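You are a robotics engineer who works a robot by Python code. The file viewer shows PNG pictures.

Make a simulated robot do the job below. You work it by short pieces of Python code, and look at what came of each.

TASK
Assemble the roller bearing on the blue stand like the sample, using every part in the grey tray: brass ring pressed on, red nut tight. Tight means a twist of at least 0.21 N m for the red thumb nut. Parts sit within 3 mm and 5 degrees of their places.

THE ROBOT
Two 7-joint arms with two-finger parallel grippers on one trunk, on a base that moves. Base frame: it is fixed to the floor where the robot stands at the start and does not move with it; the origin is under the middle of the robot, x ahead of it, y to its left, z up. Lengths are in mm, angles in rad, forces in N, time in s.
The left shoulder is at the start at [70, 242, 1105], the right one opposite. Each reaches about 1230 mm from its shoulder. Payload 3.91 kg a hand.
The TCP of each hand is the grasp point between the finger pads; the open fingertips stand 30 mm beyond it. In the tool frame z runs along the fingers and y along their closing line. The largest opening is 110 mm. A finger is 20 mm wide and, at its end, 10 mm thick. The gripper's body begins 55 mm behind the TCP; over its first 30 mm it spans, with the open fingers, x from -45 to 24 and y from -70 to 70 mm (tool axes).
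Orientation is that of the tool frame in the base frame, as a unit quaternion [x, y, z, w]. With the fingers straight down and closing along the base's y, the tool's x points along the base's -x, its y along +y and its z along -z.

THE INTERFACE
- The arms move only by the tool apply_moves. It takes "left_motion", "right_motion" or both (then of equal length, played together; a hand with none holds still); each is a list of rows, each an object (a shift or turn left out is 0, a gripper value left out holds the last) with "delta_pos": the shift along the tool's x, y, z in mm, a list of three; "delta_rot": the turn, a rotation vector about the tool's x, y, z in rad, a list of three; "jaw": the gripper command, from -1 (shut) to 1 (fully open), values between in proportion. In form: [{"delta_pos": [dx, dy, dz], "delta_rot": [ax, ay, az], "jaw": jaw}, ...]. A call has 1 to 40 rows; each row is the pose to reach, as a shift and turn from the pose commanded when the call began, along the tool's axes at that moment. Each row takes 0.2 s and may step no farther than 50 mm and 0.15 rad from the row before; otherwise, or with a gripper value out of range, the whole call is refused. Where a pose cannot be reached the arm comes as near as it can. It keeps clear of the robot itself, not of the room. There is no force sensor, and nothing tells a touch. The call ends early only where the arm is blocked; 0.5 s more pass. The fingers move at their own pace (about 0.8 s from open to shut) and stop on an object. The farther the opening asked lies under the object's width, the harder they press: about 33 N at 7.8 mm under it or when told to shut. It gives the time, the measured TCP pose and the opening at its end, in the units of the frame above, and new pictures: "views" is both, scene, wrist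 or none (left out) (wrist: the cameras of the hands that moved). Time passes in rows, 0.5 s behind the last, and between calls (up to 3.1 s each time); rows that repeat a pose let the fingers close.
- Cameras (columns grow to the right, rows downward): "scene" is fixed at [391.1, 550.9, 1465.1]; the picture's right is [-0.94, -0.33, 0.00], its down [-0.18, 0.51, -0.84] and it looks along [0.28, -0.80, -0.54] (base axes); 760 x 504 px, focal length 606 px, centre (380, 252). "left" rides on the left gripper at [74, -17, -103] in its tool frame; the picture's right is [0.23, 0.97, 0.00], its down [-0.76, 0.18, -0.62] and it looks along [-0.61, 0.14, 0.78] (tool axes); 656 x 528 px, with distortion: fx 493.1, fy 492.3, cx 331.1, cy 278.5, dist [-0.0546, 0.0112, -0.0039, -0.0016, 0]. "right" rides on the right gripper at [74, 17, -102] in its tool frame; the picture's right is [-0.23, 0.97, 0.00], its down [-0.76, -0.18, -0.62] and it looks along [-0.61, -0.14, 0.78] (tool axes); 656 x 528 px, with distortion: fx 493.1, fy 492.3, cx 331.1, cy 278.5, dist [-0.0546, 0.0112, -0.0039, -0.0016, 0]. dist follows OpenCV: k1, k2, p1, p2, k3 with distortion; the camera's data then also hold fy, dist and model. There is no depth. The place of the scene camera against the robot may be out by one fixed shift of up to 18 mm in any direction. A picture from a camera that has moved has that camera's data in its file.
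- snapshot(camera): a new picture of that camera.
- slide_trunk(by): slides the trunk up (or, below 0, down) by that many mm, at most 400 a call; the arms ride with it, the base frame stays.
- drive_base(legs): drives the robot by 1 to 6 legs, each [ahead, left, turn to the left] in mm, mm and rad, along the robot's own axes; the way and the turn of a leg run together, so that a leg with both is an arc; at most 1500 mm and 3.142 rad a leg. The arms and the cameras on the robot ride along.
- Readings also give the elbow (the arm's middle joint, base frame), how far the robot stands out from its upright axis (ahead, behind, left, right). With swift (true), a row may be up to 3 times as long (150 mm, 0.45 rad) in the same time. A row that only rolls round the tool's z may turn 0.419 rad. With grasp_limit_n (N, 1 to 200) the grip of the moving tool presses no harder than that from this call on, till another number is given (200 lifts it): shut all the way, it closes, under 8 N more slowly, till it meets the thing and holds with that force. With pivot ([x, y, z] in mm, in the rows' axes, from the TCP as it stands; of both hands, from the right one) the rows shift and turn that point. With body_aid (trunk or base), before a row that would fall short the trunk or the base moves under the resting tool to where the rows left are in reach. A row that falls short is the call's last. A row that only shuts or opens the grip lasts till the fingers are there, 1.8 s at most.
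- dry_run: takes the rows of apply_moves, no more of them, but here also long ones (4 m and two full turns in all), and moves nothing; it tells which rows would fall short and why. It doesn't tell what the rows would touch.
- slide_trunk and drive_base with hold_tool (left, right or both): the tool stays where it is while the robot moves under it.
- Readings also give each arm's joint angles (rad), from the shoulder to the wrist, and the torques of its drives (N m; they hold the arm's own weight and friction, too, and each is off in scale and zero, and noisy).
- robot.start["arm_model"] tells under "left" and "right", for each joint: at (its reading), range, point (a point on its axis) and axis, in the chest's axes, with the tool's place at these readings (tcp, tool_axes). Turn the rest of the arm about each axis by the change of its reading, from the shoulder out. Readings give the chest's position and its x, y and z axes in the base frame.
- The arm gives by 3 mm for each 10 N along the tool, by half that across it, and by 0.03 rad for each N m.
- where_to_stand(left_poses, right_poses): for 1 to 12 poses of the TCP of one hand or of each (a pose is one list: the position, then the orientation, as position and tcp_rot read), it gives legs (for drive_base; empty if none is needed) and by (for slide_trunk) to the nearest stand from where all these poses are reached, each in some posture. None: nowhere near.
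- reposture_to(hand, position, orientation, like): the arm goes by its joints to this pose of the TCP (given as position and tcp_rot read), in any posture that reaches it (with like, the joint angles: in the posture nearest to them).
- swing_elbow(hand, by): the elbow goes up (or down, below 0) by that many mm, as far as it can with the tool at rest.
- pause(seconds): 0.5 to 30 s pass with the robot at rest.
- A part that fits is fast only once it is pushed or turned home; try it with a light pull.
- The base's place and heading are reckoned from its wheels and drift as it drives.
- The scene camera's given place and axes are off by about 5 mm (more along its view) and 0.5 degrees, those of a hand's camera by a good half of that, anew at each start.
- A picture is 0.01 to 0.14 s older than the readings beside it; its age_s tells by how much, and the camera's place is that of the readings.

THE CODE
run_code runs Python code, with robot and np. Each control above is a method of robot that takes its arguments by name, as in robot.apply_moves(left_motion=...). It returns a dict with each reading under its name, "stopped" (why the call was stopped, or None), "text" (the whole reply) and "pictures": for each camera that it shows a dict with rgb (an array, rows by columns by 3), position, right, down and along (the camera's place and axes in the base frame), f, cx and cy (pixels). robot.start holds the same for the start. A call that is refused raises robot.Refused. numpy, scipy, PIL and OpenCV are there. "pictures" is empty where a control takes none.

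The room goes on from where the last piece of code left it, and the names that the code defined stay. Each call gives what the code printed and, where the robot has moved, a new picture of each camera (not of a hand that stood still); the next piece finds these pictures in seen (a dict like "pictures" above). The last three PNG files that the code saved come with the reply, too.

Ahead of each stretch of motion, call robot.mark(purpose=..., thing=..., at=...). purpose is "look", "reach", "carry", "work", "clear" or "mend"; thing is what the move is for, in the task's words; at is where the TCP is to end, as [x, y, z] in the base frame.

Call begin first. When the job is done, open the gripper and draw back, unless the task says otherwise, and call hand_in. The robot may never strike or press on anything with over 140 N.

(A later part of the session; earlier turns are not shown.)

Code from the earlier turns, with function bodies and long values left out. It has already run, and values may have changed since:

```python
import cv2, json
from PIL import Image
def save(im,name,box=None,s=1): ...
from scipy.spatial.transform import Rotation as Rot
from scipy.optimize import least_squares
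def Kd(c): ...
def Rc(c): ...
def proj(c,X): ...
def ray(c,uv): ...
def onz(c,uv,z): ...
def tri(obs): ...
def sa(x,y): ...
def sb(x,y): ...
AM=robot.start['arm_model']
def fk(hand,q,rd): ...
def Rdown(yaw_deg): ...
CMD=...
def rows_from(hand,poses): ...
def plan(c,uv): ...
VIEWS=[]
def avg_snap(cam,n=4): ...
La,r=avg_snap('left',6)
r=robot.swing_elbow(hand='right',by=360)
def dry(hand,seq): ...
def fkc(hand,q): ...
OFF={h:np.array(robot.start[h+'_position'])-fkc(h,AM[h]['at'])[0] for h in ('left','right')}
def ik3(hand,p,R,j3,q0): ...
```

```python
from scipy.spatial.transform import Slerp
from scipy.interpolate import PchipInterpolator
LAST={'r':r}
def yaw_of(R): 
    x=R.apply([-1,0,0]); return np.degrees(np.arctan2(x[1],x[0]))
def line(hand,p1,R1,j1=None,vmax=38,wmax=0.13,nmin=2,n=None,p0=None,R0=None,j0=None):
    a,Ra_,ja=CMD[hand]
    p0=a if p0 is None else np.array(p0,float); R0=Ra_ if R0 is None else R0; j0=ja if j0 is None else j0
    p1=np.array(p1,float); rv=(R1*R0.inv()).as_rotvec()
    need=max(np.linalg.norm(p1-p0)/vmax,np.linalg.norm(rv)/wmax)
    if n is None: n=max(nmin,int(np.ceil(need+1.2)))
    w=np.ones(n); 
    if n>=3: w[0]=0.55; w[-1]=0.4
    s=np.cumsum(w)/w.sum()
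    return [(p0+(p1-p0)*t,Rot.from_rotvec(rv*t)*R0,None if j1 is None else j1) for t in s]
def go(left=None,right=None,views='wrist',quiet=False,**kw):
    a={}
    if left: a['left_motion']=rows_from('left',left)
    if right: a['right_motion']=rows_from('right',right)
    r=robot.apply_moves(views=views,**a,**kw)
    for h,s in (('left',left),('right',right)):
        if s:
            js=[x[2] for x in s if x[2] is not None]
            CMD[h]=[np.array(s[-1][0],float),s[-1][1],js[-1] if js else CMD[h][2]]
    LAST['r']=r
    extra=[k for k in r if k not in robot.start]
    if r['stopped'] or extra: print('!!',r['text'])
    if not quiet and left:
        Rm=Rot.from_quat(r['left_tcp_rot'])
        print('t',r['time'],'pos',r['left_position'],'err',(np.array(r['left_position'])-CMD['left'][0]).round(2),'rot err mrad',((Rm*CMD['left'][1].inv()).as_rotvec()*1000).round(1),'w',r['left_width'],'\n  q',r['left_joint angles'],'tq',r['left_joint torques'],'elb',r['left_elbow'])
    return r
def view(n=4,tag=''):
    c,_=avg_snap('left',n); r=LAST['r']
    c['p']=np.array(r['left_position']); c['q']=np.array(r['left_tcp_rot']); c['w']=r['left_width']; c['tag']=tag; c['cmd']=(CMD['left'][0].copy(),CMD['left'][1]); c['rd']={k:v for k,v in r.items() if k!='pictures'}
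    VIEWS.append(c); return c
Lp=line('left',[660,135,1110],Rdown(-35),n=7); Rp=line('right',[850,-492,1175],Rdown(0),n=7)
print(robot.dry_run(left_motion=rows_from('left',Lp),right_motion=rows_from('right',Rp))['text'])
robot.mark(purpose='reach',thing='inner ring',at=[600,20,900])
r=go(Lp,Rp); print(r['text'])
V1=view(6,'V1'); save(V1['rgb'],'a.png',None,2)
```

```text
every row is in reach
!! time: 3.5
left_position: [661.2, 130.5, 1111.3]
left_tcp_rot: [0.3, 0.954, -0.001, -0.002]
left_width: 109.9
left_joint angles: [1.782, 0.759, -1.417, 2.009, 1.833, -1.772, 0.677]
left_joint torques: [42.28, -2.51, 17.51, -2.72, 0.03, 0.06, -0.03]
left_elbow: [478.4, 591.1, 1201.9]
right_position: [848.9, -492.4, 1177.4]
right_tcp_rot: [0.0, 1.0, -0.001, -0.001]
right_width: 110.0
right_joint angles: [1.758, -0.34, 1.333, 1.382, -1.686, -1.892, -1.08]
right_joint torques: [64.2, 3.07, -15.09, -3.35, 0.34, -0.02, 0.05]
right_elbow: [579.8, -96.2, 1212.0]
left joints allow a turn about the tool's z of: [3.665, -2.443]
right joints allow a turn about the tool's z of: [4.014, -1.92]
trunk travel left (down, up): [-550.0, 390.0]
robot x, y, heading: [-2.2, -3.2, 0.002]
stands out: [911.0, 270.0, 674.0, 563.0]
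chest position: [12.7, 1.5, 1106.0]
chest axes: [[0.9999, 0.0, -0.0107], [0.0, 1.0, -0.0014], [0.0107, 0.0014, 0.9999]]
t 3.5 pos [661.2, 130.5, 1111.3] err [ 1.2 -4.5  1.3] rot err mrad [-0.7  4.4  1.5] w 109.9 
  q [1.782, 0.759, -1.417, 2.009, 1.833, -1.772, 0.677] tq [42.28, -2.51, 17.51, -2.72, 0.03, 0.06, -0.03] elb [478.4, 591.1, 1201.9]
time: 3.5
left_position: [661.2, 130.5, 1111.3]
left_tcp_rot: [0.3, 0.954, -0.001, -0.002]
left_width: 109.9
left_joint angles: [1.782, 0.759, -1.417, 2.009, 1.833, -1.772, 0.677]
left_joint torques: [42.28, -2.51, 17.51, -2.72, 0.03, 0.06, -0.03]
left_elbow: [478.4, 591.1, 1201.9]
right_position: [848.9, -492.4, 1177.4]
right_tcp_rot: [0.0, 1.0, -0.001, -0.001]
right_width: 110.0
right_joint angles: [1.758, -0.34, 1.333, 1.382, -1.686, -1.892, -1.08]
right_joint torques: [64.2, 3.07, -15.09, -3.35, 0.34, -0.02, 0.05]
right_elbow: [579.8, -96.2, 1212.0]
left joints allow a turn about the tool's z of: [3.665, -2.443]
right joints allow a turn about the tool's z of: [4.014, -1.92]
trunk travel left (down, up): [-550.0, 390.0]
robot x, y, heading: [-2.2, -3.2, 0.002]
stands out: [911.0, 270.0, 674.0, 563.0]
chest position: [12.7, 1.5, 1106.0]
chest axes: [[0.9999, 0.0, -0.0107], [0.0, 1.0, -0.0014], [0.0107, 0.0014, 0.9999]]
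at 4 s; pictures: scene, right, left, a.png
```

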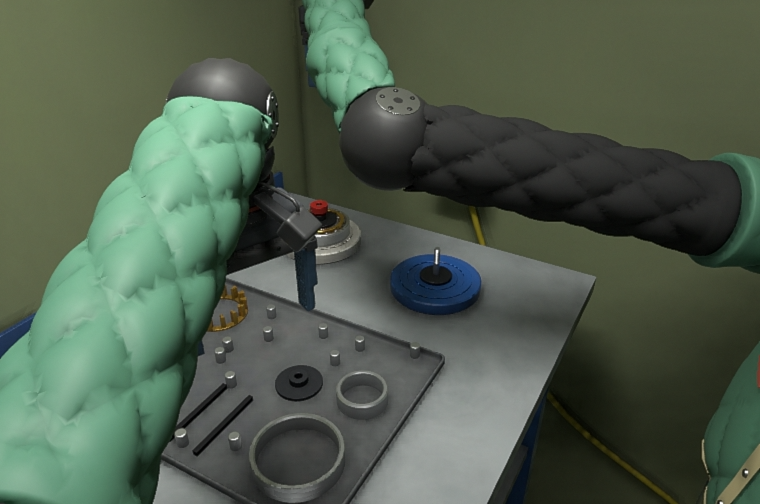

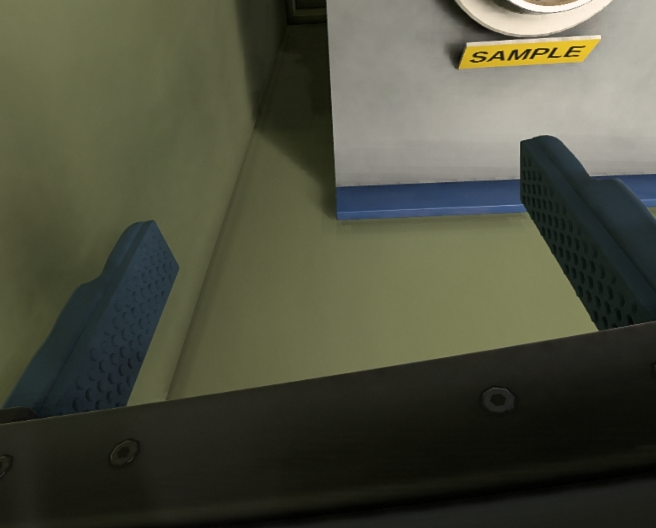

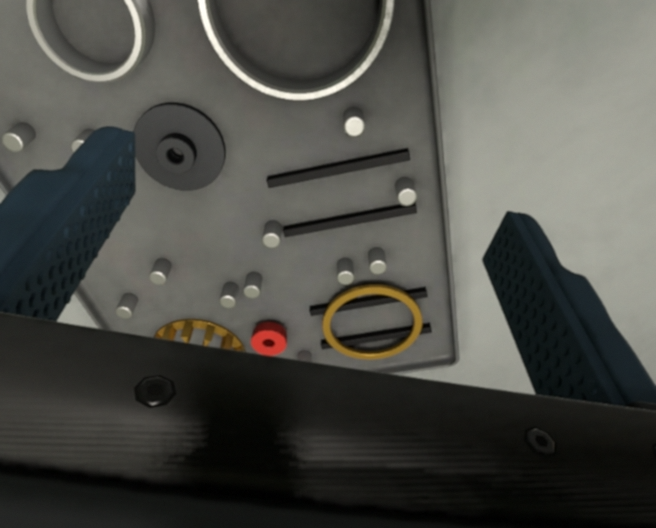

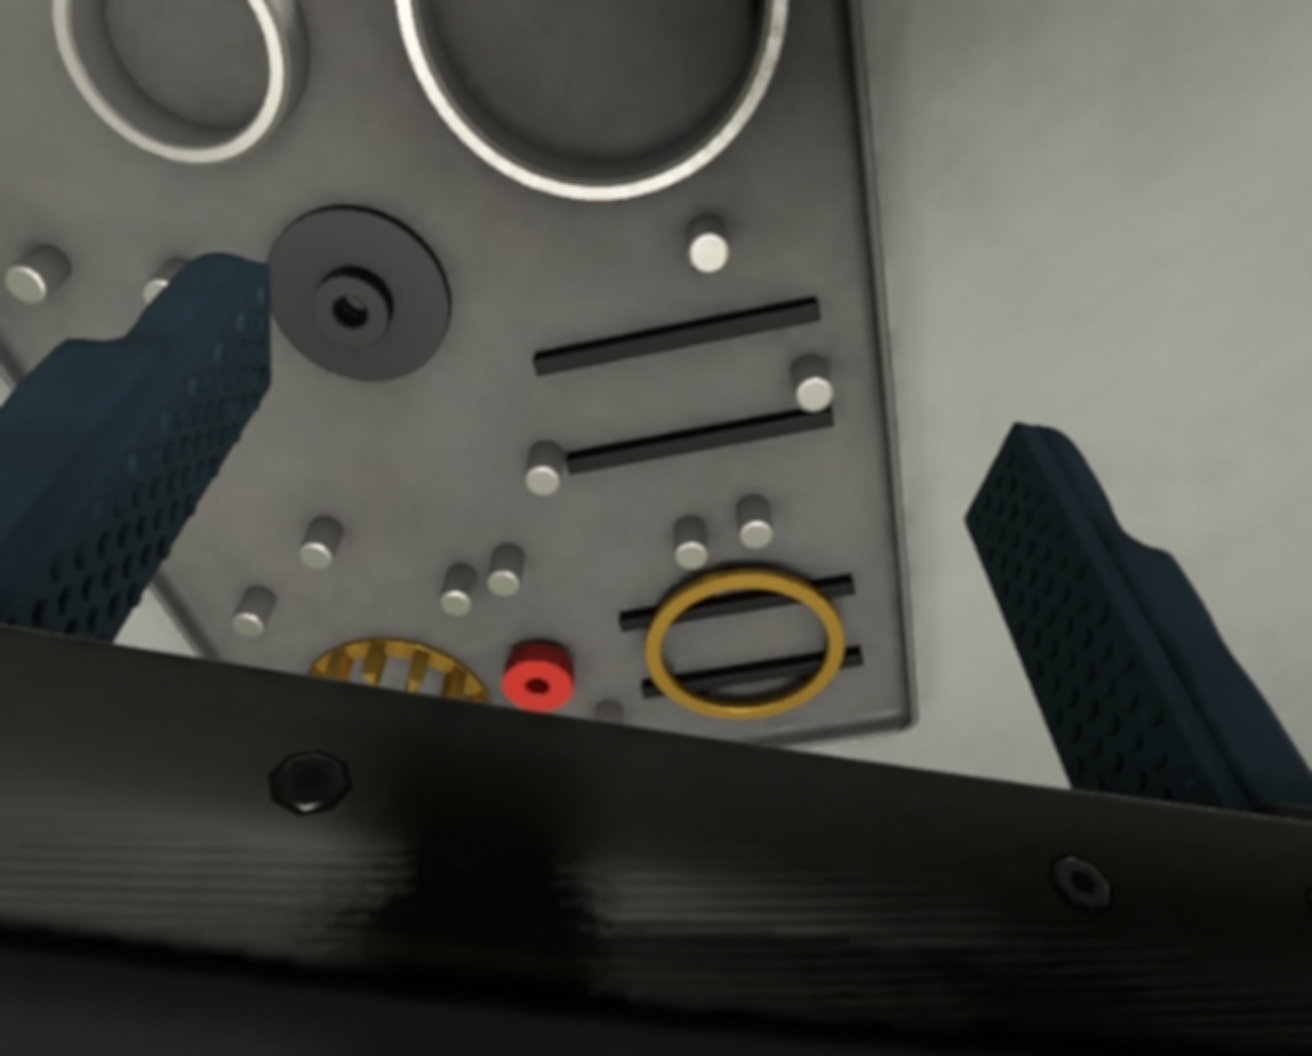

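```python
robot.mark(purpose='clear',thing='blue stand',at=[850,-492,1175])
r=robot.swing_elbow(hand='right',by=270); print(r['text'])
def h2(x,y): return ((x+.5)/2-.5,(y+.5)/2-.5)
def h35(x,y): return ((x+.5)/3.5-.5,(y+.5)/3.5-.5)
print(tri([(La,h35(184,295)),(V1,h2(538,686))]))
print(tri([(La,h35(665,159)),(V1,h2(691,553))]))
print(tri([(La,h35(812,192)),(V1,h2(756,533))]))
print(tri([(La,h35(872,825)),(V1,h2(910,722))]))
for c in (La,V1):
    Rt=Rot.from_quat(c['q']); print(c['position'],Rt.inv().apply(c['position']-c['p']),Rt.inv().apply(Rc(c)).round(4))
```

```text
time: 6.0
left_position: [660.8, 133.2, 1112.7]
left_tcp_rot: [0.299, 0.954, -0.001, -0.001]
left_width: 109.9
left_joint angles: [1.784, 0.759, -1.415, 2.004, 1.836, -1.773, 0.674]
left_joint torques: [41.86, -3.13, 17.72, -1.8, 0.09, 0.13, 0.02]
left_elbow: [477.0, 587.0, 1196.1]
right_position: [849.3, -492.5, 1177.1]
right_tcp_rot: [0.0, 1.0, -0.001, -0.001]
right_width: 110.0
right_joint angles: [2.405, -0.138, 2.407, 1.375, -2.557, -1.281, -0.71]
right_joint torques: [55.27, 0.46, -8.72, -19.03, 0.43, -0.06, -0.1]
right_elbow: [449.0, -191.8, 1488.0]
trunk travel left (down, up): [-550.0, 390.0]
robot x, y, heading: [-2.2, -3.2, 0.002]
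stands out: [914.0, 270.0, 674.0, 564.0]
chest position: [11.7, 1.1, 1103.1]
chest axes: [[0.9999, 0.0001, -0.0101], [-0.0001, 1.0, -0.001], [0.0101, 0.001, 0.9999]]
(array([873.1 , -17.63, 896.1 ]), [0.4571359730713103, 0.4571359730714238])
(array([826.28,  75.66, 895.93]), [0.2023910025779571, 0.20239100257786383])
(array([825.89, 103.8 , 896.58]), [0.19334978999605168, 0.19334978999605948])
(array([980.42, 134.08, 879.31]), [1.36449639640221, 1.3644963964022188])
[ 725.7  148.8 1247.3] [  73.3  -18.8 -102.4] [[ 0.23  0.97  0.  ]
 [-0.76  0.18 -0.62]
 [-0.61  0.14  0.78]]
[ 590.9  158.8 1214. ] [  74.17  -17.35 -102.41] [[ 0.23  0.97  0.  ]
 [-0.76  0.18 -0.62]
 [-0.61  0.14  0.78]]
at 6 s; pictures: scene
```

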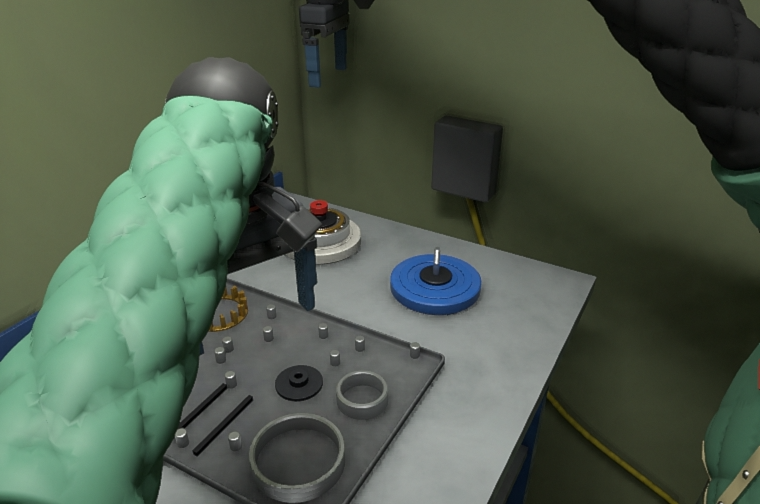

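```python
for i in range(4):
    s=robot.snapshot(camera='left'); c=s['pictures']['left']; print(c['position'],c['along'].round(4),c['age_s'],[k for k in s])
V1b=view(6,'V1b')
print(repr(V1b['position']),V1b['right'].tolist(),V1b['along'].tolist())
V1b['p']=np.array(r['left_position']);V1b['q']=np.array(r['left_tcp_rot'])
Rt=Rot.from_quat(V1b['q']); print(Rt.inv().apply(V1b['position']-V1b['p']))
def gray(c): return c['img']@np.array([.3,.59,.11],np.float32)
for box in [(250,150,430,380),(20,0,240,110)]:
    a=gray(V1)[box[1]:box[3],box[0]:box[2]]; b=gray(V1b)[box[1]:box[3],box[0]:box[2]]
    print(cv2.phaseCorrelate(a.astype(np.float64),b.astype(np.float64),cv2.createHanningWindow(a.shape[::-1],cv2.CV_64F)))
X=np.array([[826.28,75.66,895.93]]); print(proj(V1,X),proj(V1b,X))
Sb,_=avg_snap('scene',8)
save(Sb['rgb'],'a.png',(380,235,495,325),10)
save(Sb['rgb'],'b.png',(260,185,375,275),10)
```

```text
[ 591.1  158.6 1214.5] [ 0.58 -0.23 -0.78] 0.122 ['stopped', 'text', 'taken', 'pictures']
[ 591.1  158.6 1214.5] [ 0.58 -0.23 -0.78] 0.122 ['stopped', 'text', 'taken', 'pictures']
[ 591.1  158.6 1214.5] [ 0.58 -0.23 -0.78] 0.122 ['stopped', 'text', 'taken', 'pictures']
[ 591.1  158.6 1214.5] [ 0.58 -0.23 -0.78] 0.122 ['stopped', 'text', 'taken', 'pictures']
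array([ 591.1,  158.6, 1214.5]) [0.3724, 0.9281, -0.0021] [0.577, -0.2333, -0.7827]
[  71.86  -19.18 -101.66]
((-0.7374237775676846, -0.2816785290316659), 0.943298300607634)
((-0.026267120395829124, -0.13231916019035594), 0.8994116838419279)
[[345.02 276.33]] [[344.85 274.55]]
at 6 s; pictures: a.png, b.png
```

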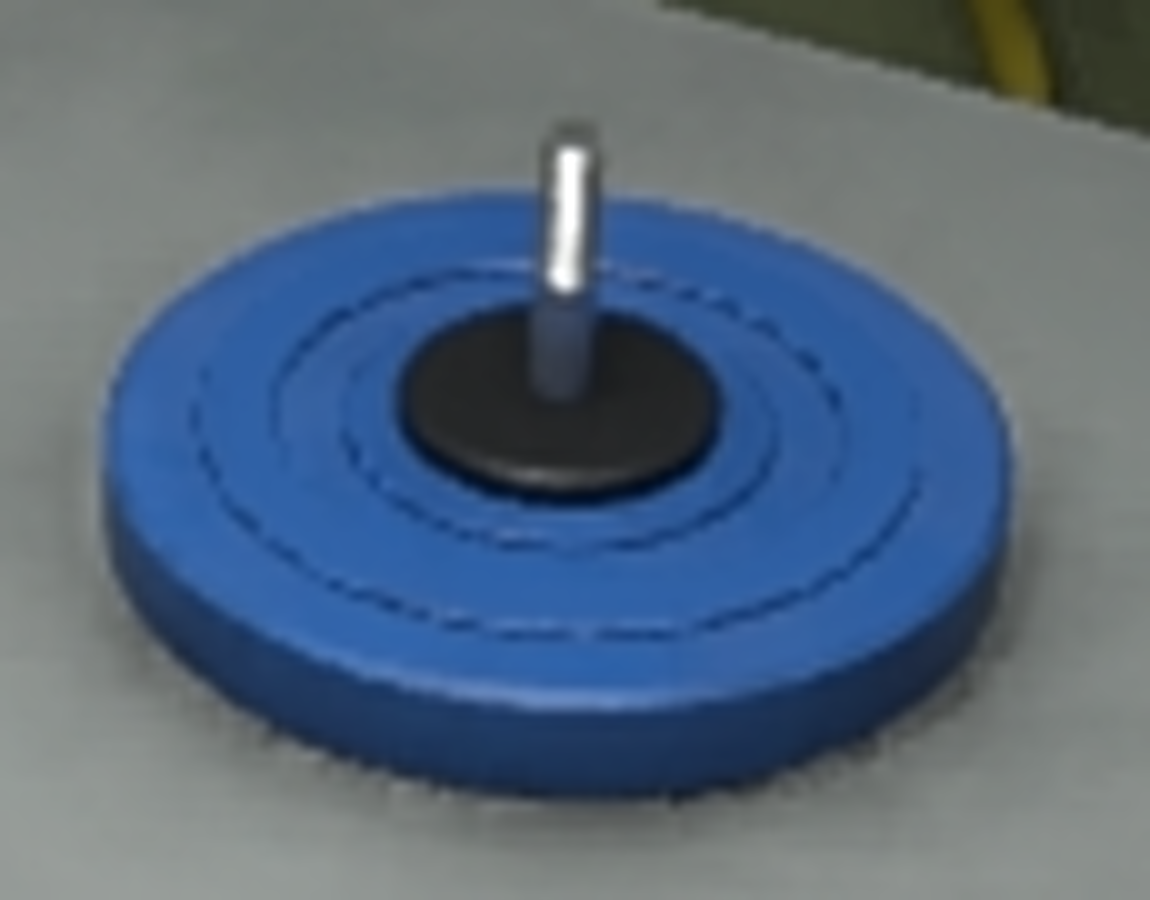

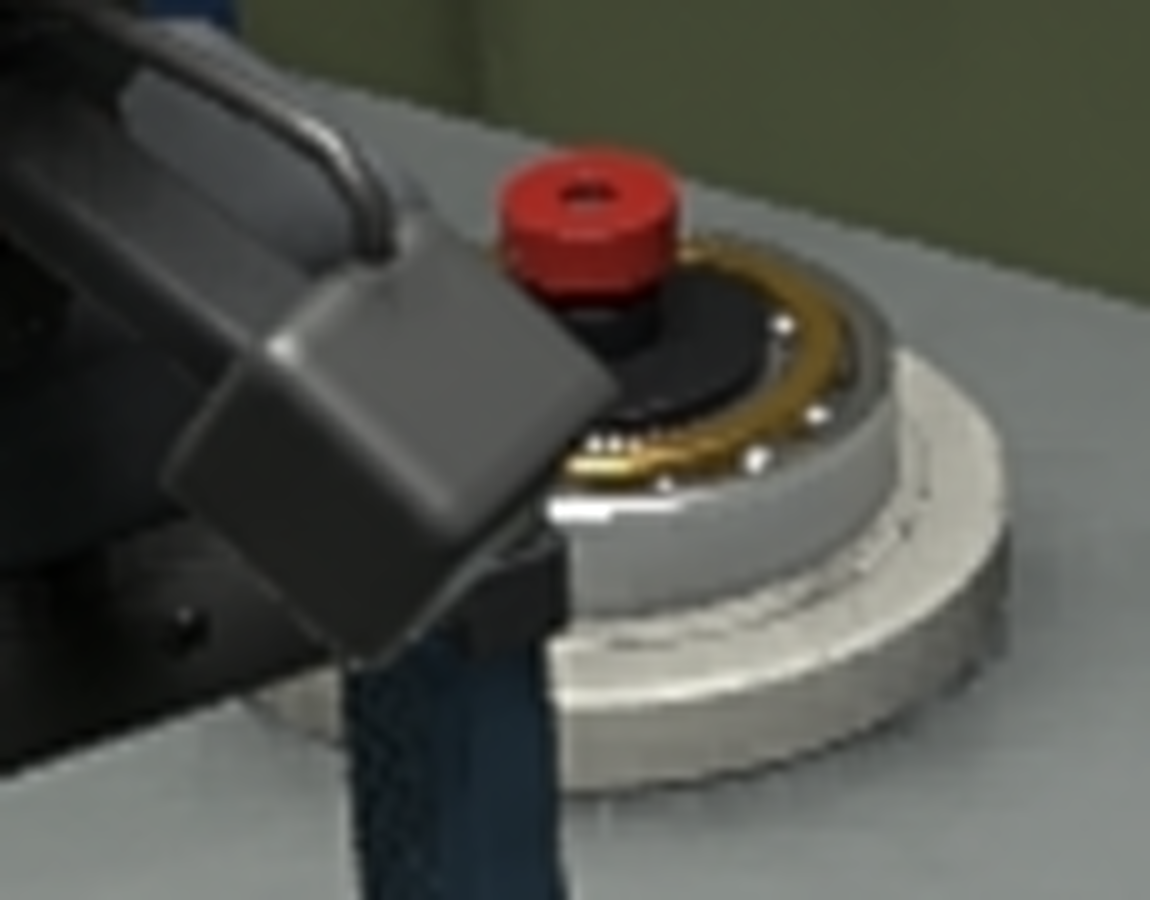

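```python
r=robot.pause(seconds=0.5); LAST['r']=r
print(r['time'],r['left_position'],r['left_tcp_rot'],r['left_joint angles'],r['chest position'],r['chest axes'])
c=robot.snapshot(camera='left')['pictures']['left']; print(c['position'],c['right'].tolist(),c['along'].tolist())
Rt=Rot.from_quat(r['left_tcp_rot']); print(Rt.inv().apply(c['position']-r['left_position']), Rt.inv().apply(Rc(c)).round(4).tolist())
for c in (La,V1): print(Rot.from_quat(c['q']).inv().apply(Rc(c)).round(4).tolist())
print(robot.start['text'][:1500])
print([m for m in dir(robot) if not m.startswith('_')])
```

```text
6.5 [660.9, 132.7, 1111.8] [0.301, 0.954, -0.001, -0.002] [1.784, 0.759, -1.415, 2.005, 1.836, -1.773, 0.675] [11.5, 1.0, 1103.1] [[1.0, -0.0001, -0.01], [0.0001, 1.0, -0.0009], [0.01, 0.0009, 0.9999]]
[ 590.   159.8 1215.2] [0.3713, 0.9285, -0.0021] [0.5761, -0.2321, -0.7836]
[  73.95  -18.82 -103.11] [[0.2288, 0.9735, -0.0003], [-0.7606, 0.1786, -0.6242], [-0.6076, 0.143, 0.7813]]
[[0.2273, 0.9738, 0.0001], [-0.7612, 0.1777, -0.6237], [-0.6074, 0.1416, 0.7817]]
[[0.2263, 0.9741, 0.001], [-0.7613, 0.1775, -0.6236], [-0.6076, 0.1404, 0.7818]]
time: 0.0
left_position: [799.0, 167.6, 1144.9]
left_tcp_rot: [0.0, 1.0, 0.0, 0.0]
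left_width: 109.9
left_joint angles: [1.583, 0.63, -1.127, 1.658, 1.614, -2.016, 1.04]
left_joint torques: [49.94, -1.14, 17.66, 2.23, 0.12, 0.1, -0.04]
left_elbow: [525.4, 533.8, 1127.2]
right_position: [743.2, -484.0, 1210.2]
right_tcp_rot: [0.0, 1.0, 0.0, 0.0]
right_width: 110.0
right_joint angles: [1.707, -0.4, 1.164, 1.641, -1.731, -2.014, -1.3]
right_joint torques: [60.11, 4.3, -13.66, -4.0, 0.42, -0.04, 0.03]
right_elbow: [574.6, -61.8, 1192.2]
trunk travel left (down, up): [-550.0, 390.0]
robot x, y, heading: [-2.2, -3.2, 0.002]
stands out: [863.0, 270.0, 632.0, 554.0]
chest position: [12.2, 0.4, 1104.3]
chest axes: [[0.9999, 0.0, -0.0111], [0.0, 1.0, -0.0015], [0.0111, 0.0015, 0.9999]]
['Refused', 'start']
at 7 s; pictures: scene
```

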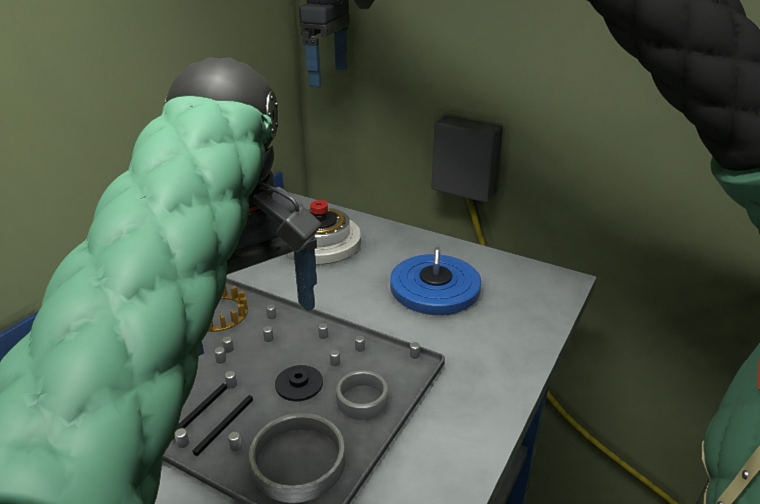

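```python
from scipy.ndimage import map_coordinates, gaussian_filter, gaussian_filter1d
V1c=view(6,'V1c')
for box in [(250,150,430,380),(20,0,240,110)]:
    a=gray(V1b)[box[1]:box[3],box[0]:box[2]]; b=gray(V1c)[box[1]:box[3],box[0]:box[2]]
    print(cv2.phaseCorrelate(a.astype(np.float64),b.astype(np.float64),cv2.createHanningWindow(a.shape[::-1],cv2.CV_64F)))
def circ(C,r,ang):
    ang=np.asarray(ang,float); return np.c_[C[0]+r*np.cos(ang),C[1]+r*np.sin(ang),np.full(len(ang),C[2])]
def edges(c,C,r,sign=0,ang=None,w=3,ch=None,thr=2.,mask=None):
    # sign +1: brighter outside; -1: darker outside
    if ang is None: ang=np.linspace(0,2*np.pi,120,endpoint=False)
    g=gray(c) if ch is None else c['img']@np.array(ch,np.float32)
    p=proj(c,circ(C,r,ang)); t=proj(c,circ(C,r,ang+1e-3))-p; t/=np.linalg.norm(t,axis=1,keepdims=True)
    n=np.c_[t[:,1],-t[:,0]]; o=proj(c,circ(C,r+.5,ang))-p; n*=np.sign((n*o).sum(1))[:,None]
    s=np.arange(-w-2,w+2.01,.25); prof=0
    for k in (-1,0,1):
        Q=p[:,None]+n[:,None]*s[None,:,None]+k*t[:,None]
        prof=prof+map_coordinates(g,[Q[...,1],Q[...,0]],order=1,mode='nearest')/3
    d=gaussian_filter1d(prof,2.5,axis=1,order=1)*4
    d=np.abs(d) if sign==0 else d*sign
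    out=[];A=[]
    H,W=g.shape
    for i in range(len(ang)):
        k=8+np.argmax(d[i,8:-8])
        if k in (8,len(s)-9) or d[i,k]<thr: continue
        a,b,e=d[i,k-1:k+2]; x=s[k]+.25*.5*(a-e)/(a-2*b+e-1e-9); q=p[i]+n[i]*x
        if not(2<q[0]<W-3 and 2<q[1]<H-3): continue
        if mask is not None and not mask[int(round(q[1])),int(round(q[0]))]: continue
        out.append(q);A.append(ang[i])
    return np.array(out).reshape(-1,2),np.array(A)
def fit2d(XY,r=None):
    m=XY.mean(0); 
    A=np.c_[2*XY,np.ones(len(XY))]; s=np.linalg.lstsq(A,(XY**2).sum(1),rcond=None)[0]; x0=np.r_[s[:2],np.sqrt(s[2]+s[:2]@s[:2])]
    f=lambda x:np.linalg.norm(XY-x[:2],axis=1)-(x[2] if r is None else r)
    o=least_squares(f,x0 if r is None else x0[:2],loss='cauchy',f_scale=.2)
    return o.x,float(np.median(np.abs(o.fun)))
def fitc(c,C,r,sign,fixr=False,ws=(5,3,2),**kw):
    C=np.array(C,float)
    for w in ws:
        e,_=edges(c,C,r,sign,w=w,**kw); x,res=fit2d(onz(c,e,C[2])[:,:2],r if fixr else None); C[:2]=x[:2]
        if not fixr: r=x[2]
    return C,r,len(e),res
def draw(c,name,circles=(),box=None,s=4,pts=(),gamma=1.,lines=()):
    im=(255*(np.clip(c['img'],0,255)/255)**gamma).astype(np.uint8)
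    if box is None: box=(0,0,im.shape[1],im.shape[0])
    box=[int(max(0,box[0])),int(max(0,box[1])),int(min(im.shape[1],box[2])),int(min(im.shape[0],box[3]))]
    im=cv2.resize(im[box[1]:box[3],box[0]:box[2]],None,fx=s,fy=s,interpolation=cv2.INTER_CUBIC)
    T=lambda p:(np.atleast_2d(p)-box[:2]+.5)*s-.5
    cols=[(255,0,0),(0,255,0),(0,255,255),(255,0,255),(255,255,0)]
    for i,cc in enumerate(circles):
        C,r=cc[:2]; col=cols[(cc[2] if len(cc)>2 else i)%5]
        for q in T(proj(c,circ(C,r,np.linspace(0,2*np.pi,int(max(24,min(120,r*4))),endpoint=False)))):
            cv2.circle(im,(int(round(q[0])),int(round(q[1]))),1,col,-1)
    for i,l in enumerate(lines):
        cv2.polylines(im,[np.round(T(proj(c,l))).astype(np.int32)],False,cols[i%5],1)
    for q in pts:
        for u in T(q): cv2.drawMarker(im,(int(round(u[0])),int(round(u[1]))),(255,0,255),cv2.MARKER_CROSS,7,1)
    if name: Image.fromarray(im).save(name)
    return im
v1r=[h2(*p) for p in [(26,283),(708,251),(814,394),(542,480),(316,553),(248,623),(456,601),(503,579),(691,553),(756,533)]]
X=onz(V1c,v1r,896)
for x in X: print(fitc(V1c,x,5.5,-1,ang=np.linspace(0,2*np.pi,40)))
for nm,pts_ in [('outer o',[(396,0),(470,140),(600,201),(730,140),(789,10)]),('outer i',[(414,0),(480,130),(600,186),(720,128),(772,10)]),('inner o',[(54,15),(100,115),(195,163),(270,115),(287,55)]),('inner i',[(72,15),(112,105),(195,148),(255,108),(268,55)])]:
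    for z in (900,905):
        x,_=fit2d(onz(V1c,[h2(*p) for p in pts_],z)[:,:2]); print(nm,fitc(V1c,[x[0],x[1],z],x[2],-1 if nm[-1]=='o' else 1,ws=(3,2)))
save(V1c['rgb'],'a.png',(0,0,420,210),3.5)
```

```text
((-0.09532942797228827, 0.013186175473634876), 0.8825604421010436)
((0.12619722212090778, 0.13281308884540977), 0.8573860419094783)
(array([631.83, -94.6 , 896.  ]), np.float64(6.573624157785279), 39, 0.13429468577307446)
(array([709.79, 126.81, 896.  ]), np.float64(6.312116387065761), 40, 0.08008937338395938)
(array([773.92, 144.26, 896.  ]), np.float64(6.801702591231346), 40, 0.1425485285121364)
(array([771.22,  35.51, 896.  ]), np.float64(6.521933842247966), 40, 0.15265446270870653)
(array([769.95, -68.66, 896.  ]), np.float64(6.675241423033682), 40, 0.13442645162832134)
(array([ 791.76, -119.33,  896.  ]), np.float64(6.823331715440595), 40, 0.22146023402407344)
(array([814.34, -27.11, 896.  ]), np.float64(6.748380707032986), 40, 0.2445223760665649)
(array([811.89,  -2.76, 896.  ]), np.float64(6.745618555169022), 40, 0.13867986433770607)
(array([827.36,  76.18, 896.  ]), np.float64(6.925264881274402), 40, 0.20292827784015133)
(array([826.8, 104.3, 896. ]), np.float64(6.678598862947975), 40, 0.12990712545401184)
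outer o (array([627.46, 121.64, 900.  ]), np.float64(55.65765439841705), 60, 0.03915437984461434)
outer o (array([626.87, 122.24, 905.  ]), np.float64(54.77484043238265), 60, 0.03853645436538855)
outer i (array([627.48, 121.6 , 900.  ]), np.float64(51.522493840825696), 60, 0.03349219738543141)
outer i (array([626.88, 122.2 , 905.  ]), np.float64(50.70529239108483), 60, 0.03294919910957006)
inner o (array([590.76,   2.29, 900.  ]), np.float64(33.00187363373321), 74, 0.02927502459417397)
inner o (array([590.75,   4.78, 905.  ]), np.float64(32.47838992460193), 74, 0.028774731646176832)
inner i (array([590.74,   2.35, 900.  ]), np.float64(29.13004672148326), 76, 0.03895722468905838)
inner i (array([590.73,   4.85, 905.  ]), np.float64(28.66791863114228), 76, 0.03839780451367503)
at 7 s; pictures: a.png
```

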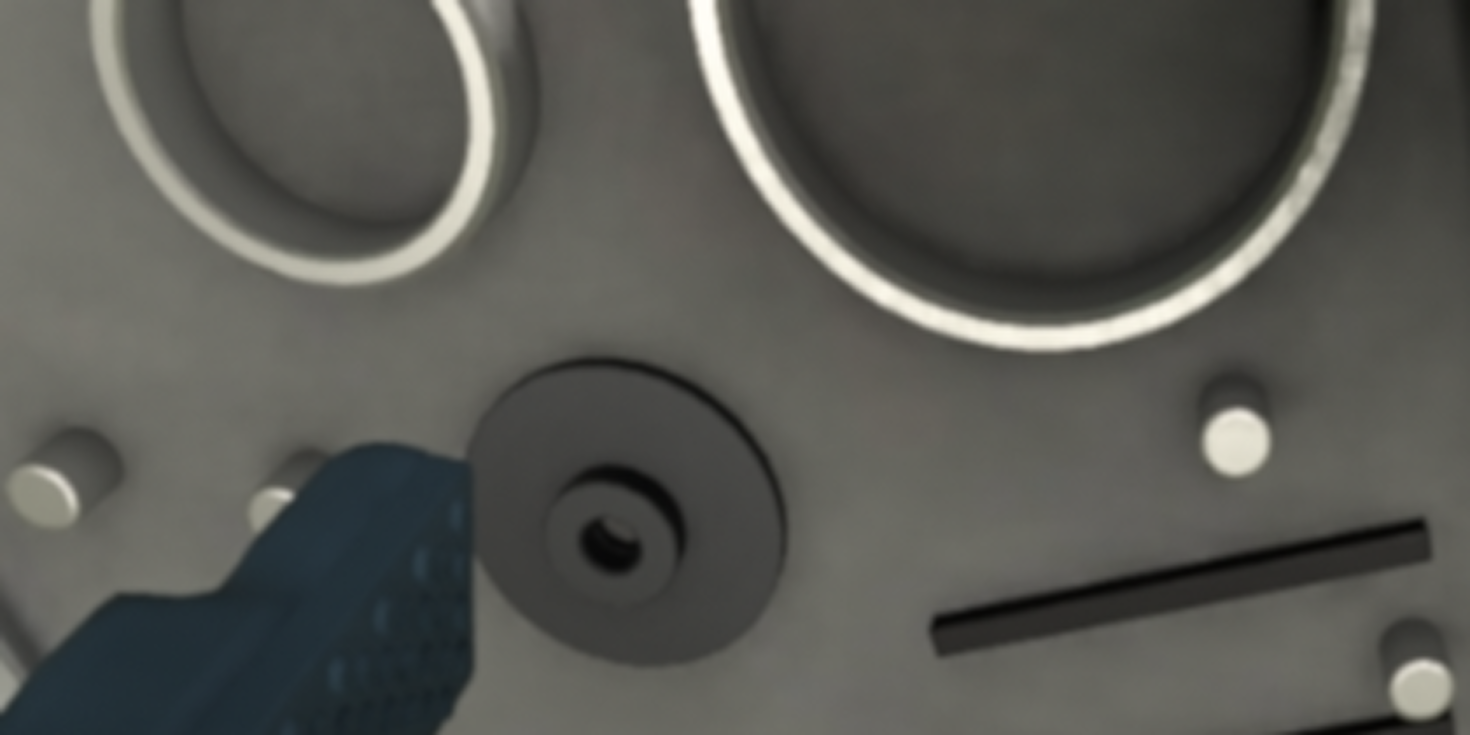

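```python
robot.mark(purpose='reach',thing='inner ring',at=[591,3,915])
r=go(line('left',[590,5,1000],Rdown(-60),j1=0.75))
V2=view(6,'V2'); print(V2['position'],Rot.from_quat(V2['q']).inv().apply(V2['position']-V2['p']))
save(V2['rgb'],'a.png',None,2)
```

```text
!! time: 9.0
left_position: [589.2, 3.1, 1001.8]
left_tcp_rot: [0.501, 0.865, 0.001, 0.002]
left_width: 95.9
left_joint angles: [1.648, 0.564, -1.463, 2.136, 1.691, -1.662, 0.531]
left_joint torques: [43.41, -0.45, 17.73, -0.23, 0.14, 0.19, -0.08]
left_elbow: [546.1, 499.3, 1147.1]
right_position: [848.5, -494.7, 1176.1]
right_tcp_rot: [0.0, 1.0, 0.0, -0.001]
right_width: 110.0
right_joint angles: [2.405, -0.14, 2.407, 1.382, -2.555, -1.276, -0.714]
right_joint torques: [56.42, 0.75, -7.35, -19.51, 0.38, 0.01, -0.08]
right_elbow: [452.1, -190.8, 1488.5]
left joints allow a turn about the tool's z of: [3.491, -2.443]
trunk travel left (down, up): [-550.0, 390.0]
robot x, y, heading: [-2.2, -3.2, 0.002]
stands out: [913.0, 270.0, 580.0, 565.0]
chest position: [10.5, 0.8, 1107.0]
chest axes: [[0.9999, -0.0001, -0.0102], [0.0001, 1.0, -0.0001], [0.0102, 0.0001, 0.9999]]
t 9.0 pos [589.2, 3.1, 1001.8] err [-0.8 -1.9  1.8] rot err mrad [-0.3 -4.5 -2.8] w 95.9 
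  q [1.648, 0.564, -1.463, 2.136, 1.691, -1.662, 0.531] tq [43.41, -0.45, 17.73, -0.23, 0.14, 0.19, -0.08] elb [546.1, 499.3, 1147.1]
[ 537.3   58.2 1104.1] [  73.37  -17.22 -102.55]
at 9 s; pictures: scene, left, a.png
```

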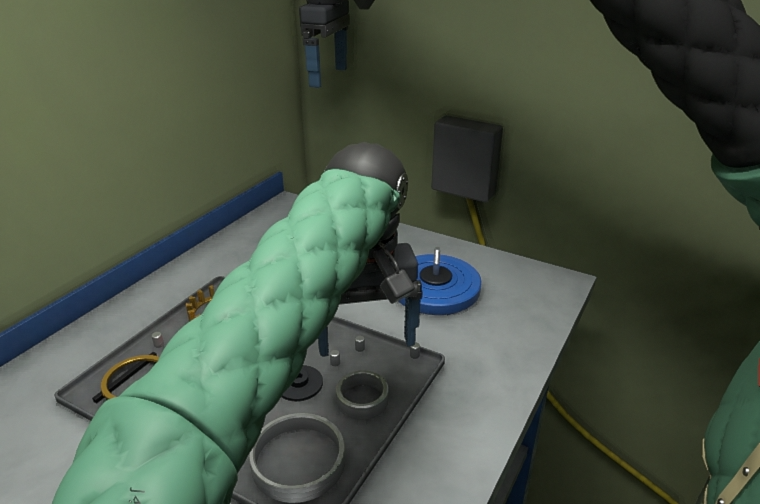

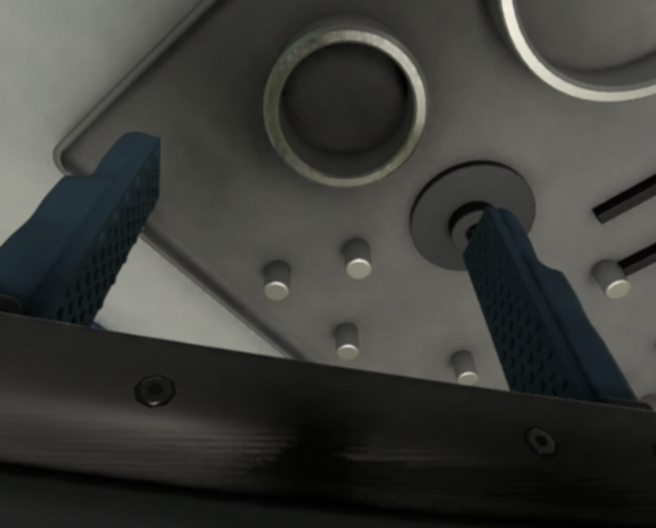

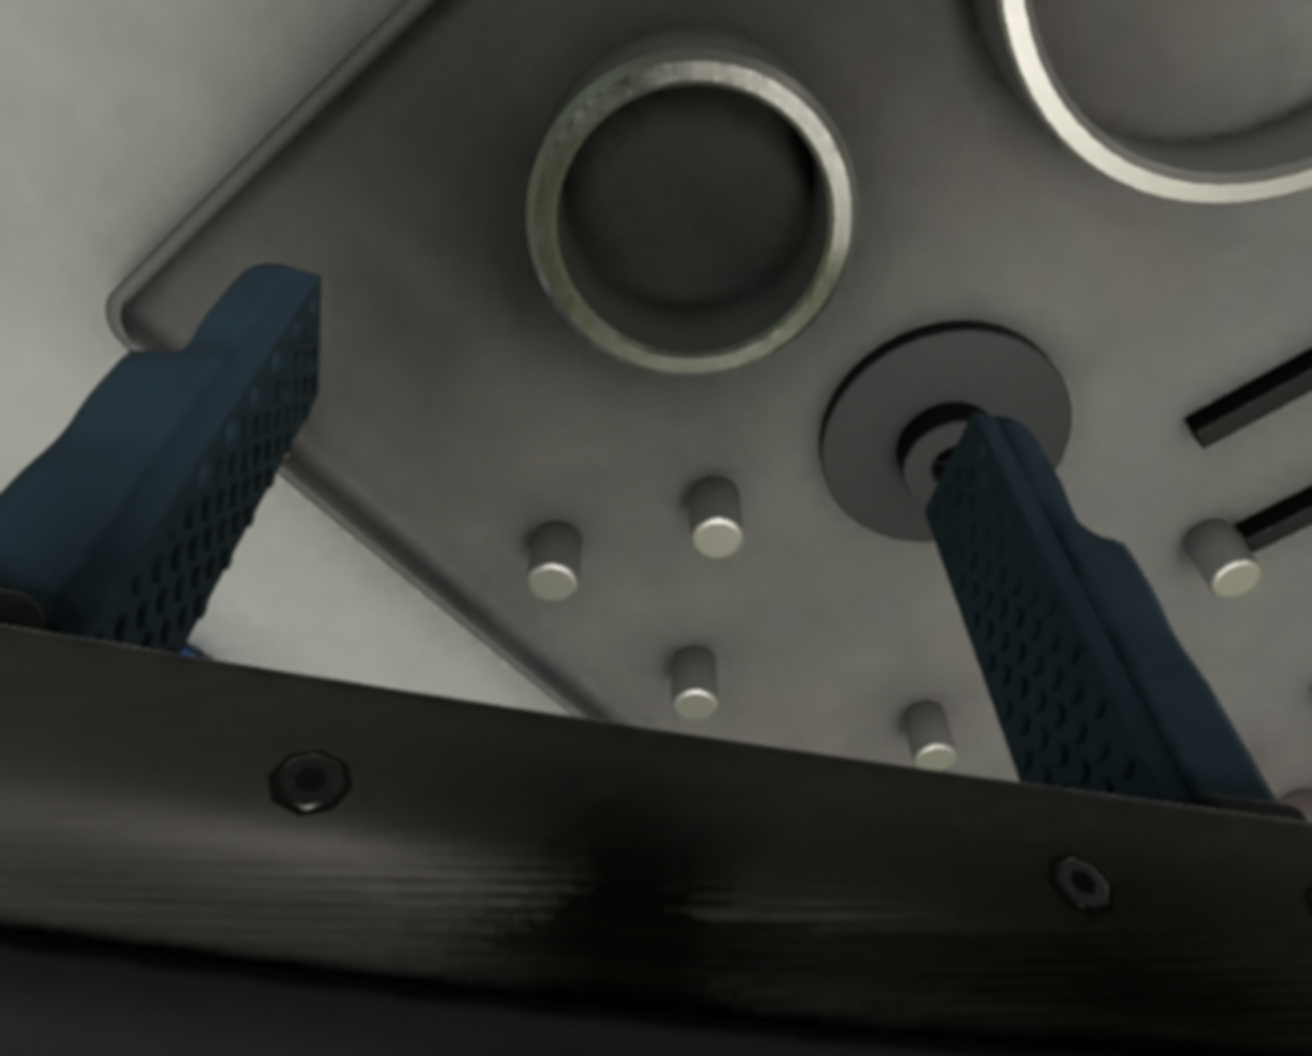

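```python
V2=view(8,'V2r')
Mn=np.array([[0.2275,0.9738,0.0002],[-0.7610,0.1779,-0.6238],[-0.6075,0.1417,0.7816]]); u_,s_,v_=np.linalg.svd(Mn); Mn=u_@v_
tn=np.array([73.8,-17.3,-102.6])
def toolcam(c,t=None,M=None):
    d=dict(c); M=Mn if M is None else M; d['position']=tn if t is None else t; d['right'],d['down'],d['along']=M; return d
def fing(w):
    L=[]
    for s in (-1,1):
        L.append(np.array([[10,s*w/2,-50],[10,s*w/2,30],[-10,s*w/2,30],[-10,s*w/2,-50]]))
        L.append(np.array([[10,s*w/2,30],[10,s*(w/2+10),30],[10,s*(w/2+10),0]]))
    return L
c=toolcam(V2)
a=draw(c,None,box=(60,115,190,260),s=6,gamma=.5,lines=fing(95.9)); b=draw(c,None,box=(445,190,575,335),s=6,gamma=.5,lines=fing(95.9))
Image.fromarray(np.hstack([a,b])).save('a.png')
c=toolcam(V1c)
a=draw(c,None,box=(35,110,165,255),s=6,gamma=.5,lines=fing(109.9)); b=draw(c,None,box=(465,195,595,340),s=6,gamma=.5,lines=fing(109.9))
Image.fromarray(np.hstack([a,b])).save('b.png')
```

```text
at 9 s; pictures: a.png, b.png
```

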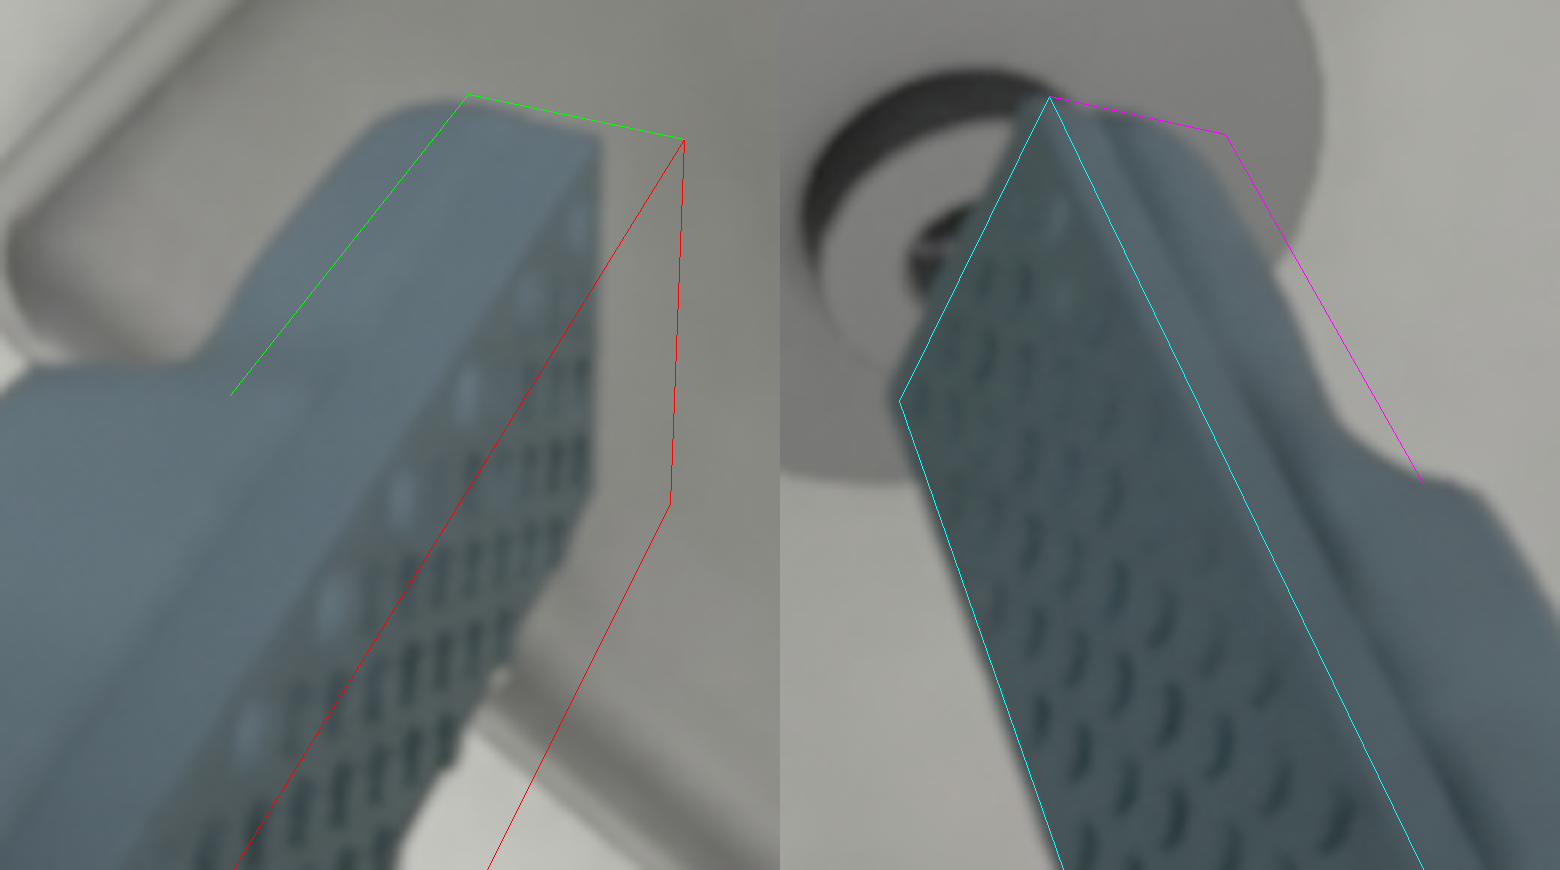

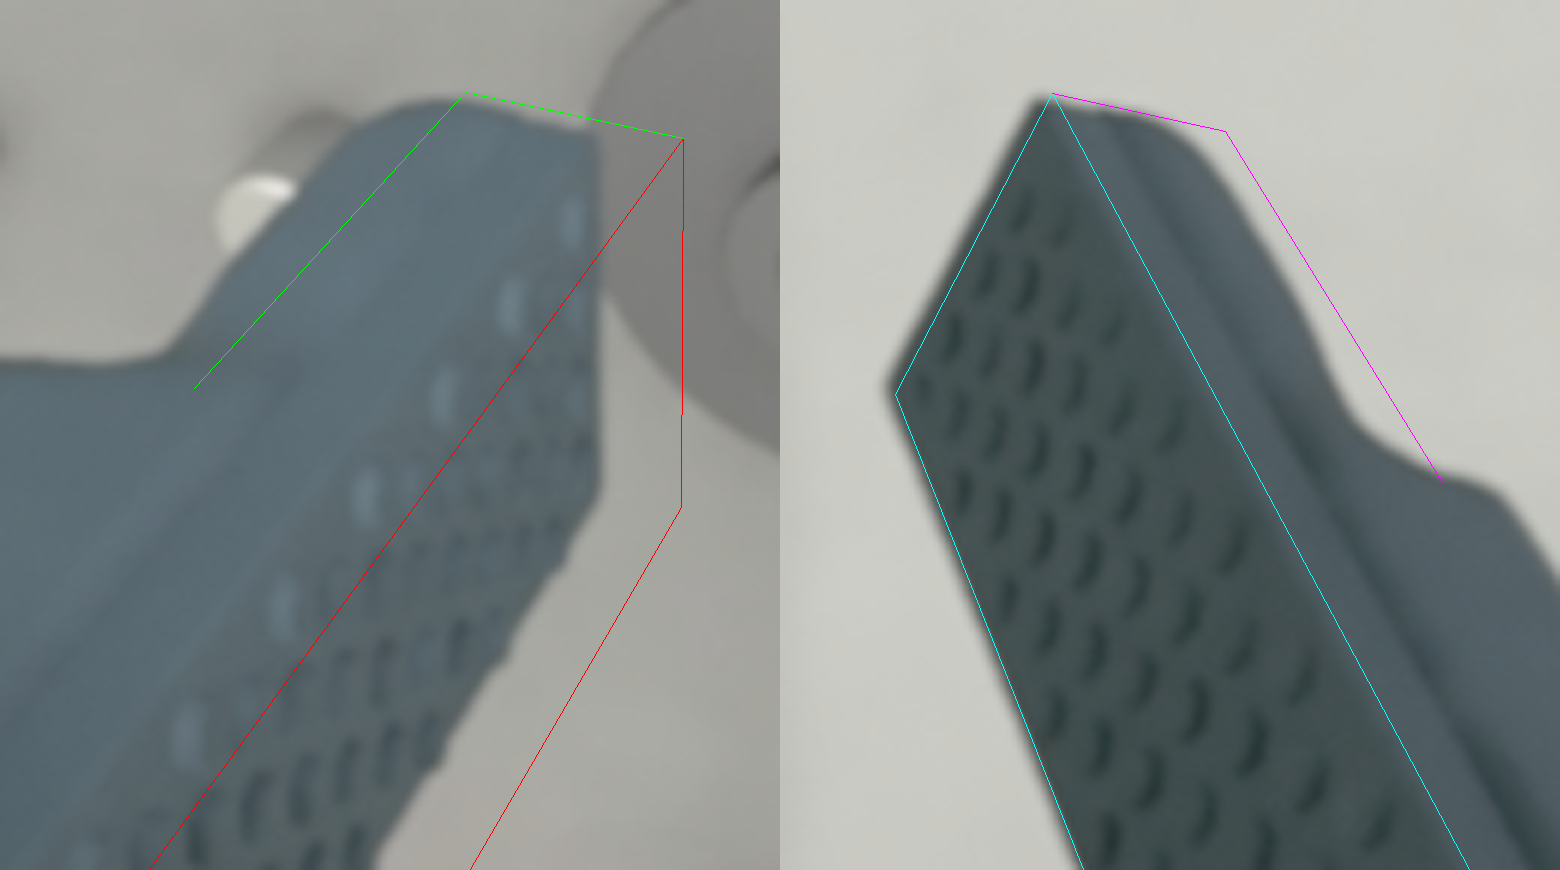

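```python
def line_edges(c,P0,P1,sign_dir,n=12,w=4,thr=1.5):
    # edge points near the projected 3D segment; sign_dir: 3D direction toward the background
    g=gray(c); T=np.linspace(0,1,n)[:,None]; X=np.array(P0)*(1-T)+np.array(P1)*T
    p=proj(c,X); t=proj(c,X+1e-2*(np.array(P1)-np.array(P0)))-p; t/=np.linalg.norm(t,axis=1,keepdims=True); nn=np.c_[t[:,1],-t[:,0]]
    s=np.arange(-w-2,w+2.01,.25); prof=0
    for k in (-1,0,1):
        Q=p[:,None]+nn[:,None]*s[None,:,None]+k*t[:,None]; prof=prof+map_coordinates(g,[Q[...,1],Q[...,0]],order=1,mode='nearest')/3
    d=np.abs(gaussian_filter1d(prof,2.5,axis=1,order=1)*4); out=[]
    for i in range(n):
        k=8+np.argmax(d[i,8:-8])
        if k in (8,len(s)-9) or d[i,k]<thr: continue
        a,b,e=d[i,k-1:k+2]; out.append(p[i]+nn[i]*(s[k]+.125*(a-e)/(a-2*b+e-1e-9)))
    return np.array(out).reshape(-1,2)
def fsegs(w,dl,a):
    S=[]
    for s in (-1,1):
        y=s*(w/2+dl)
        S.append((np.array([-8,y,30.]),np.array([8,y,30.])))
        S.append((np.array([-a,y,27. if s>0 else 29]),np.array([-a,y,-5. if s>0 else 26.5])))
        S.append((np.array([a,y+s*.7,30.]),np.array([a,y+s*2.3,30.])))
    return S
def mount(x): return tn+x[:3], Mn@Rot.from_rotvec(x[3:6]).as_matrix().T
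def segres(c,P0,P1,e):
    v=ray(c,e); n=np.cross(P0-c['position'],P1-c['position']); n/=np.linalg.norm(n); return v@n*493
xm=np.array([0,2.2,0,0,0,0,1.65,10.])
FV=[La,V1c,V2]
for it in range(3):
    FO=[]
    for v in FV:
        c=toolcam(v,*mount(xm))
        for i,(a,b) in enumerate(fsegs(v['w'],xm[6],xm[7])):
            e=line_edges(c,a,b,None,n=12 if i in(0,3,4) else 4,w=3 if it==0 else 2)
            if len(e): FO.append((v,i,e))
    def fres(x):
        out=[]
        for v,i,e in FO:
            a,b=fsegs(v['w'],x[6],x[7])[i]; out.append(segres(toolcam(v,*mount(x)),a,b,e))
        return np.concatenate(out)
    o=least_squares(lambda x:np.r_[fres(x)/.4,x[:3]/3,x[3:6]/.005,(x[7]-10)/.3],xm,loss='soft_l1'); xm=o.x; print(xm[:3],xm[3:6]*1000,xm[6:],np.std(fres(xm)))
def cam_from(p,R,base,x=None):
    t,M=mount(xm if x is None else x); d=dict(base); d['position']=p+R.apply(t); d['right'],d['down'],d['along']=R.apply(M); return d
def pose_meas(v):
    R1=Rot.from_matrix(Rc(v).T@Mn); p1=v['position']-R1.apply(tn); R2=Rot.from_quat(v['q'])
    return (p1+v['p'])/2, Rot.from_rotvec((R2*R1.inv()).as_rotvec()*.4)*R1, p1
for v in VIEWS:
    p,R,p1=pose_meas(v); print(v.get('tag'),v['p'],p1,(Rot.from_quat(v['q'])*R.inv()).as_rotvec()*1000/.6)
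```

```text
[-1.15  2.07  1.99] [-4.22  1.47  0.85] [0.62 9.59] 0.3282031047212401
[-1.17  2.02  1.94] [-4.37  1.85  0.44] [0.64 9.57] 0.2085479684197217
[-1.21  2.03  2.01] [-4.34  1.85  0.47] [0.61 9.57] 0.2207663197313794
None [ 799.   167.6 1144.9] [ 799.49  166.09 1144.69] [-0.06 -0.18  0.21]
V1 [ 661.2  130.5 1111.3] [ 660.77  130.53 1111.09] [ 0.62 -0.59  1.18]
V1b [ 660.8  133.2 1112.7] [ 661.22  130.32 1111.76] [-0.24  0.12  3.64]
V1c [ 660.9  132.7 1111.8] [ 660.01  131.66 1112.34] [-0.27  0.6  -1.32]
V2 [ 589.2    3.1 1001.8] [ 589.44    2.97 1001.62] [-1.65 -0.78 -0.61]
V2r [ 589.2    3.1 1001.8] [ 589.44    2.97 1001.62] [-1.65 -0.78 -0.61]
at 9 s; pictures: none, as the robot has not moved
```

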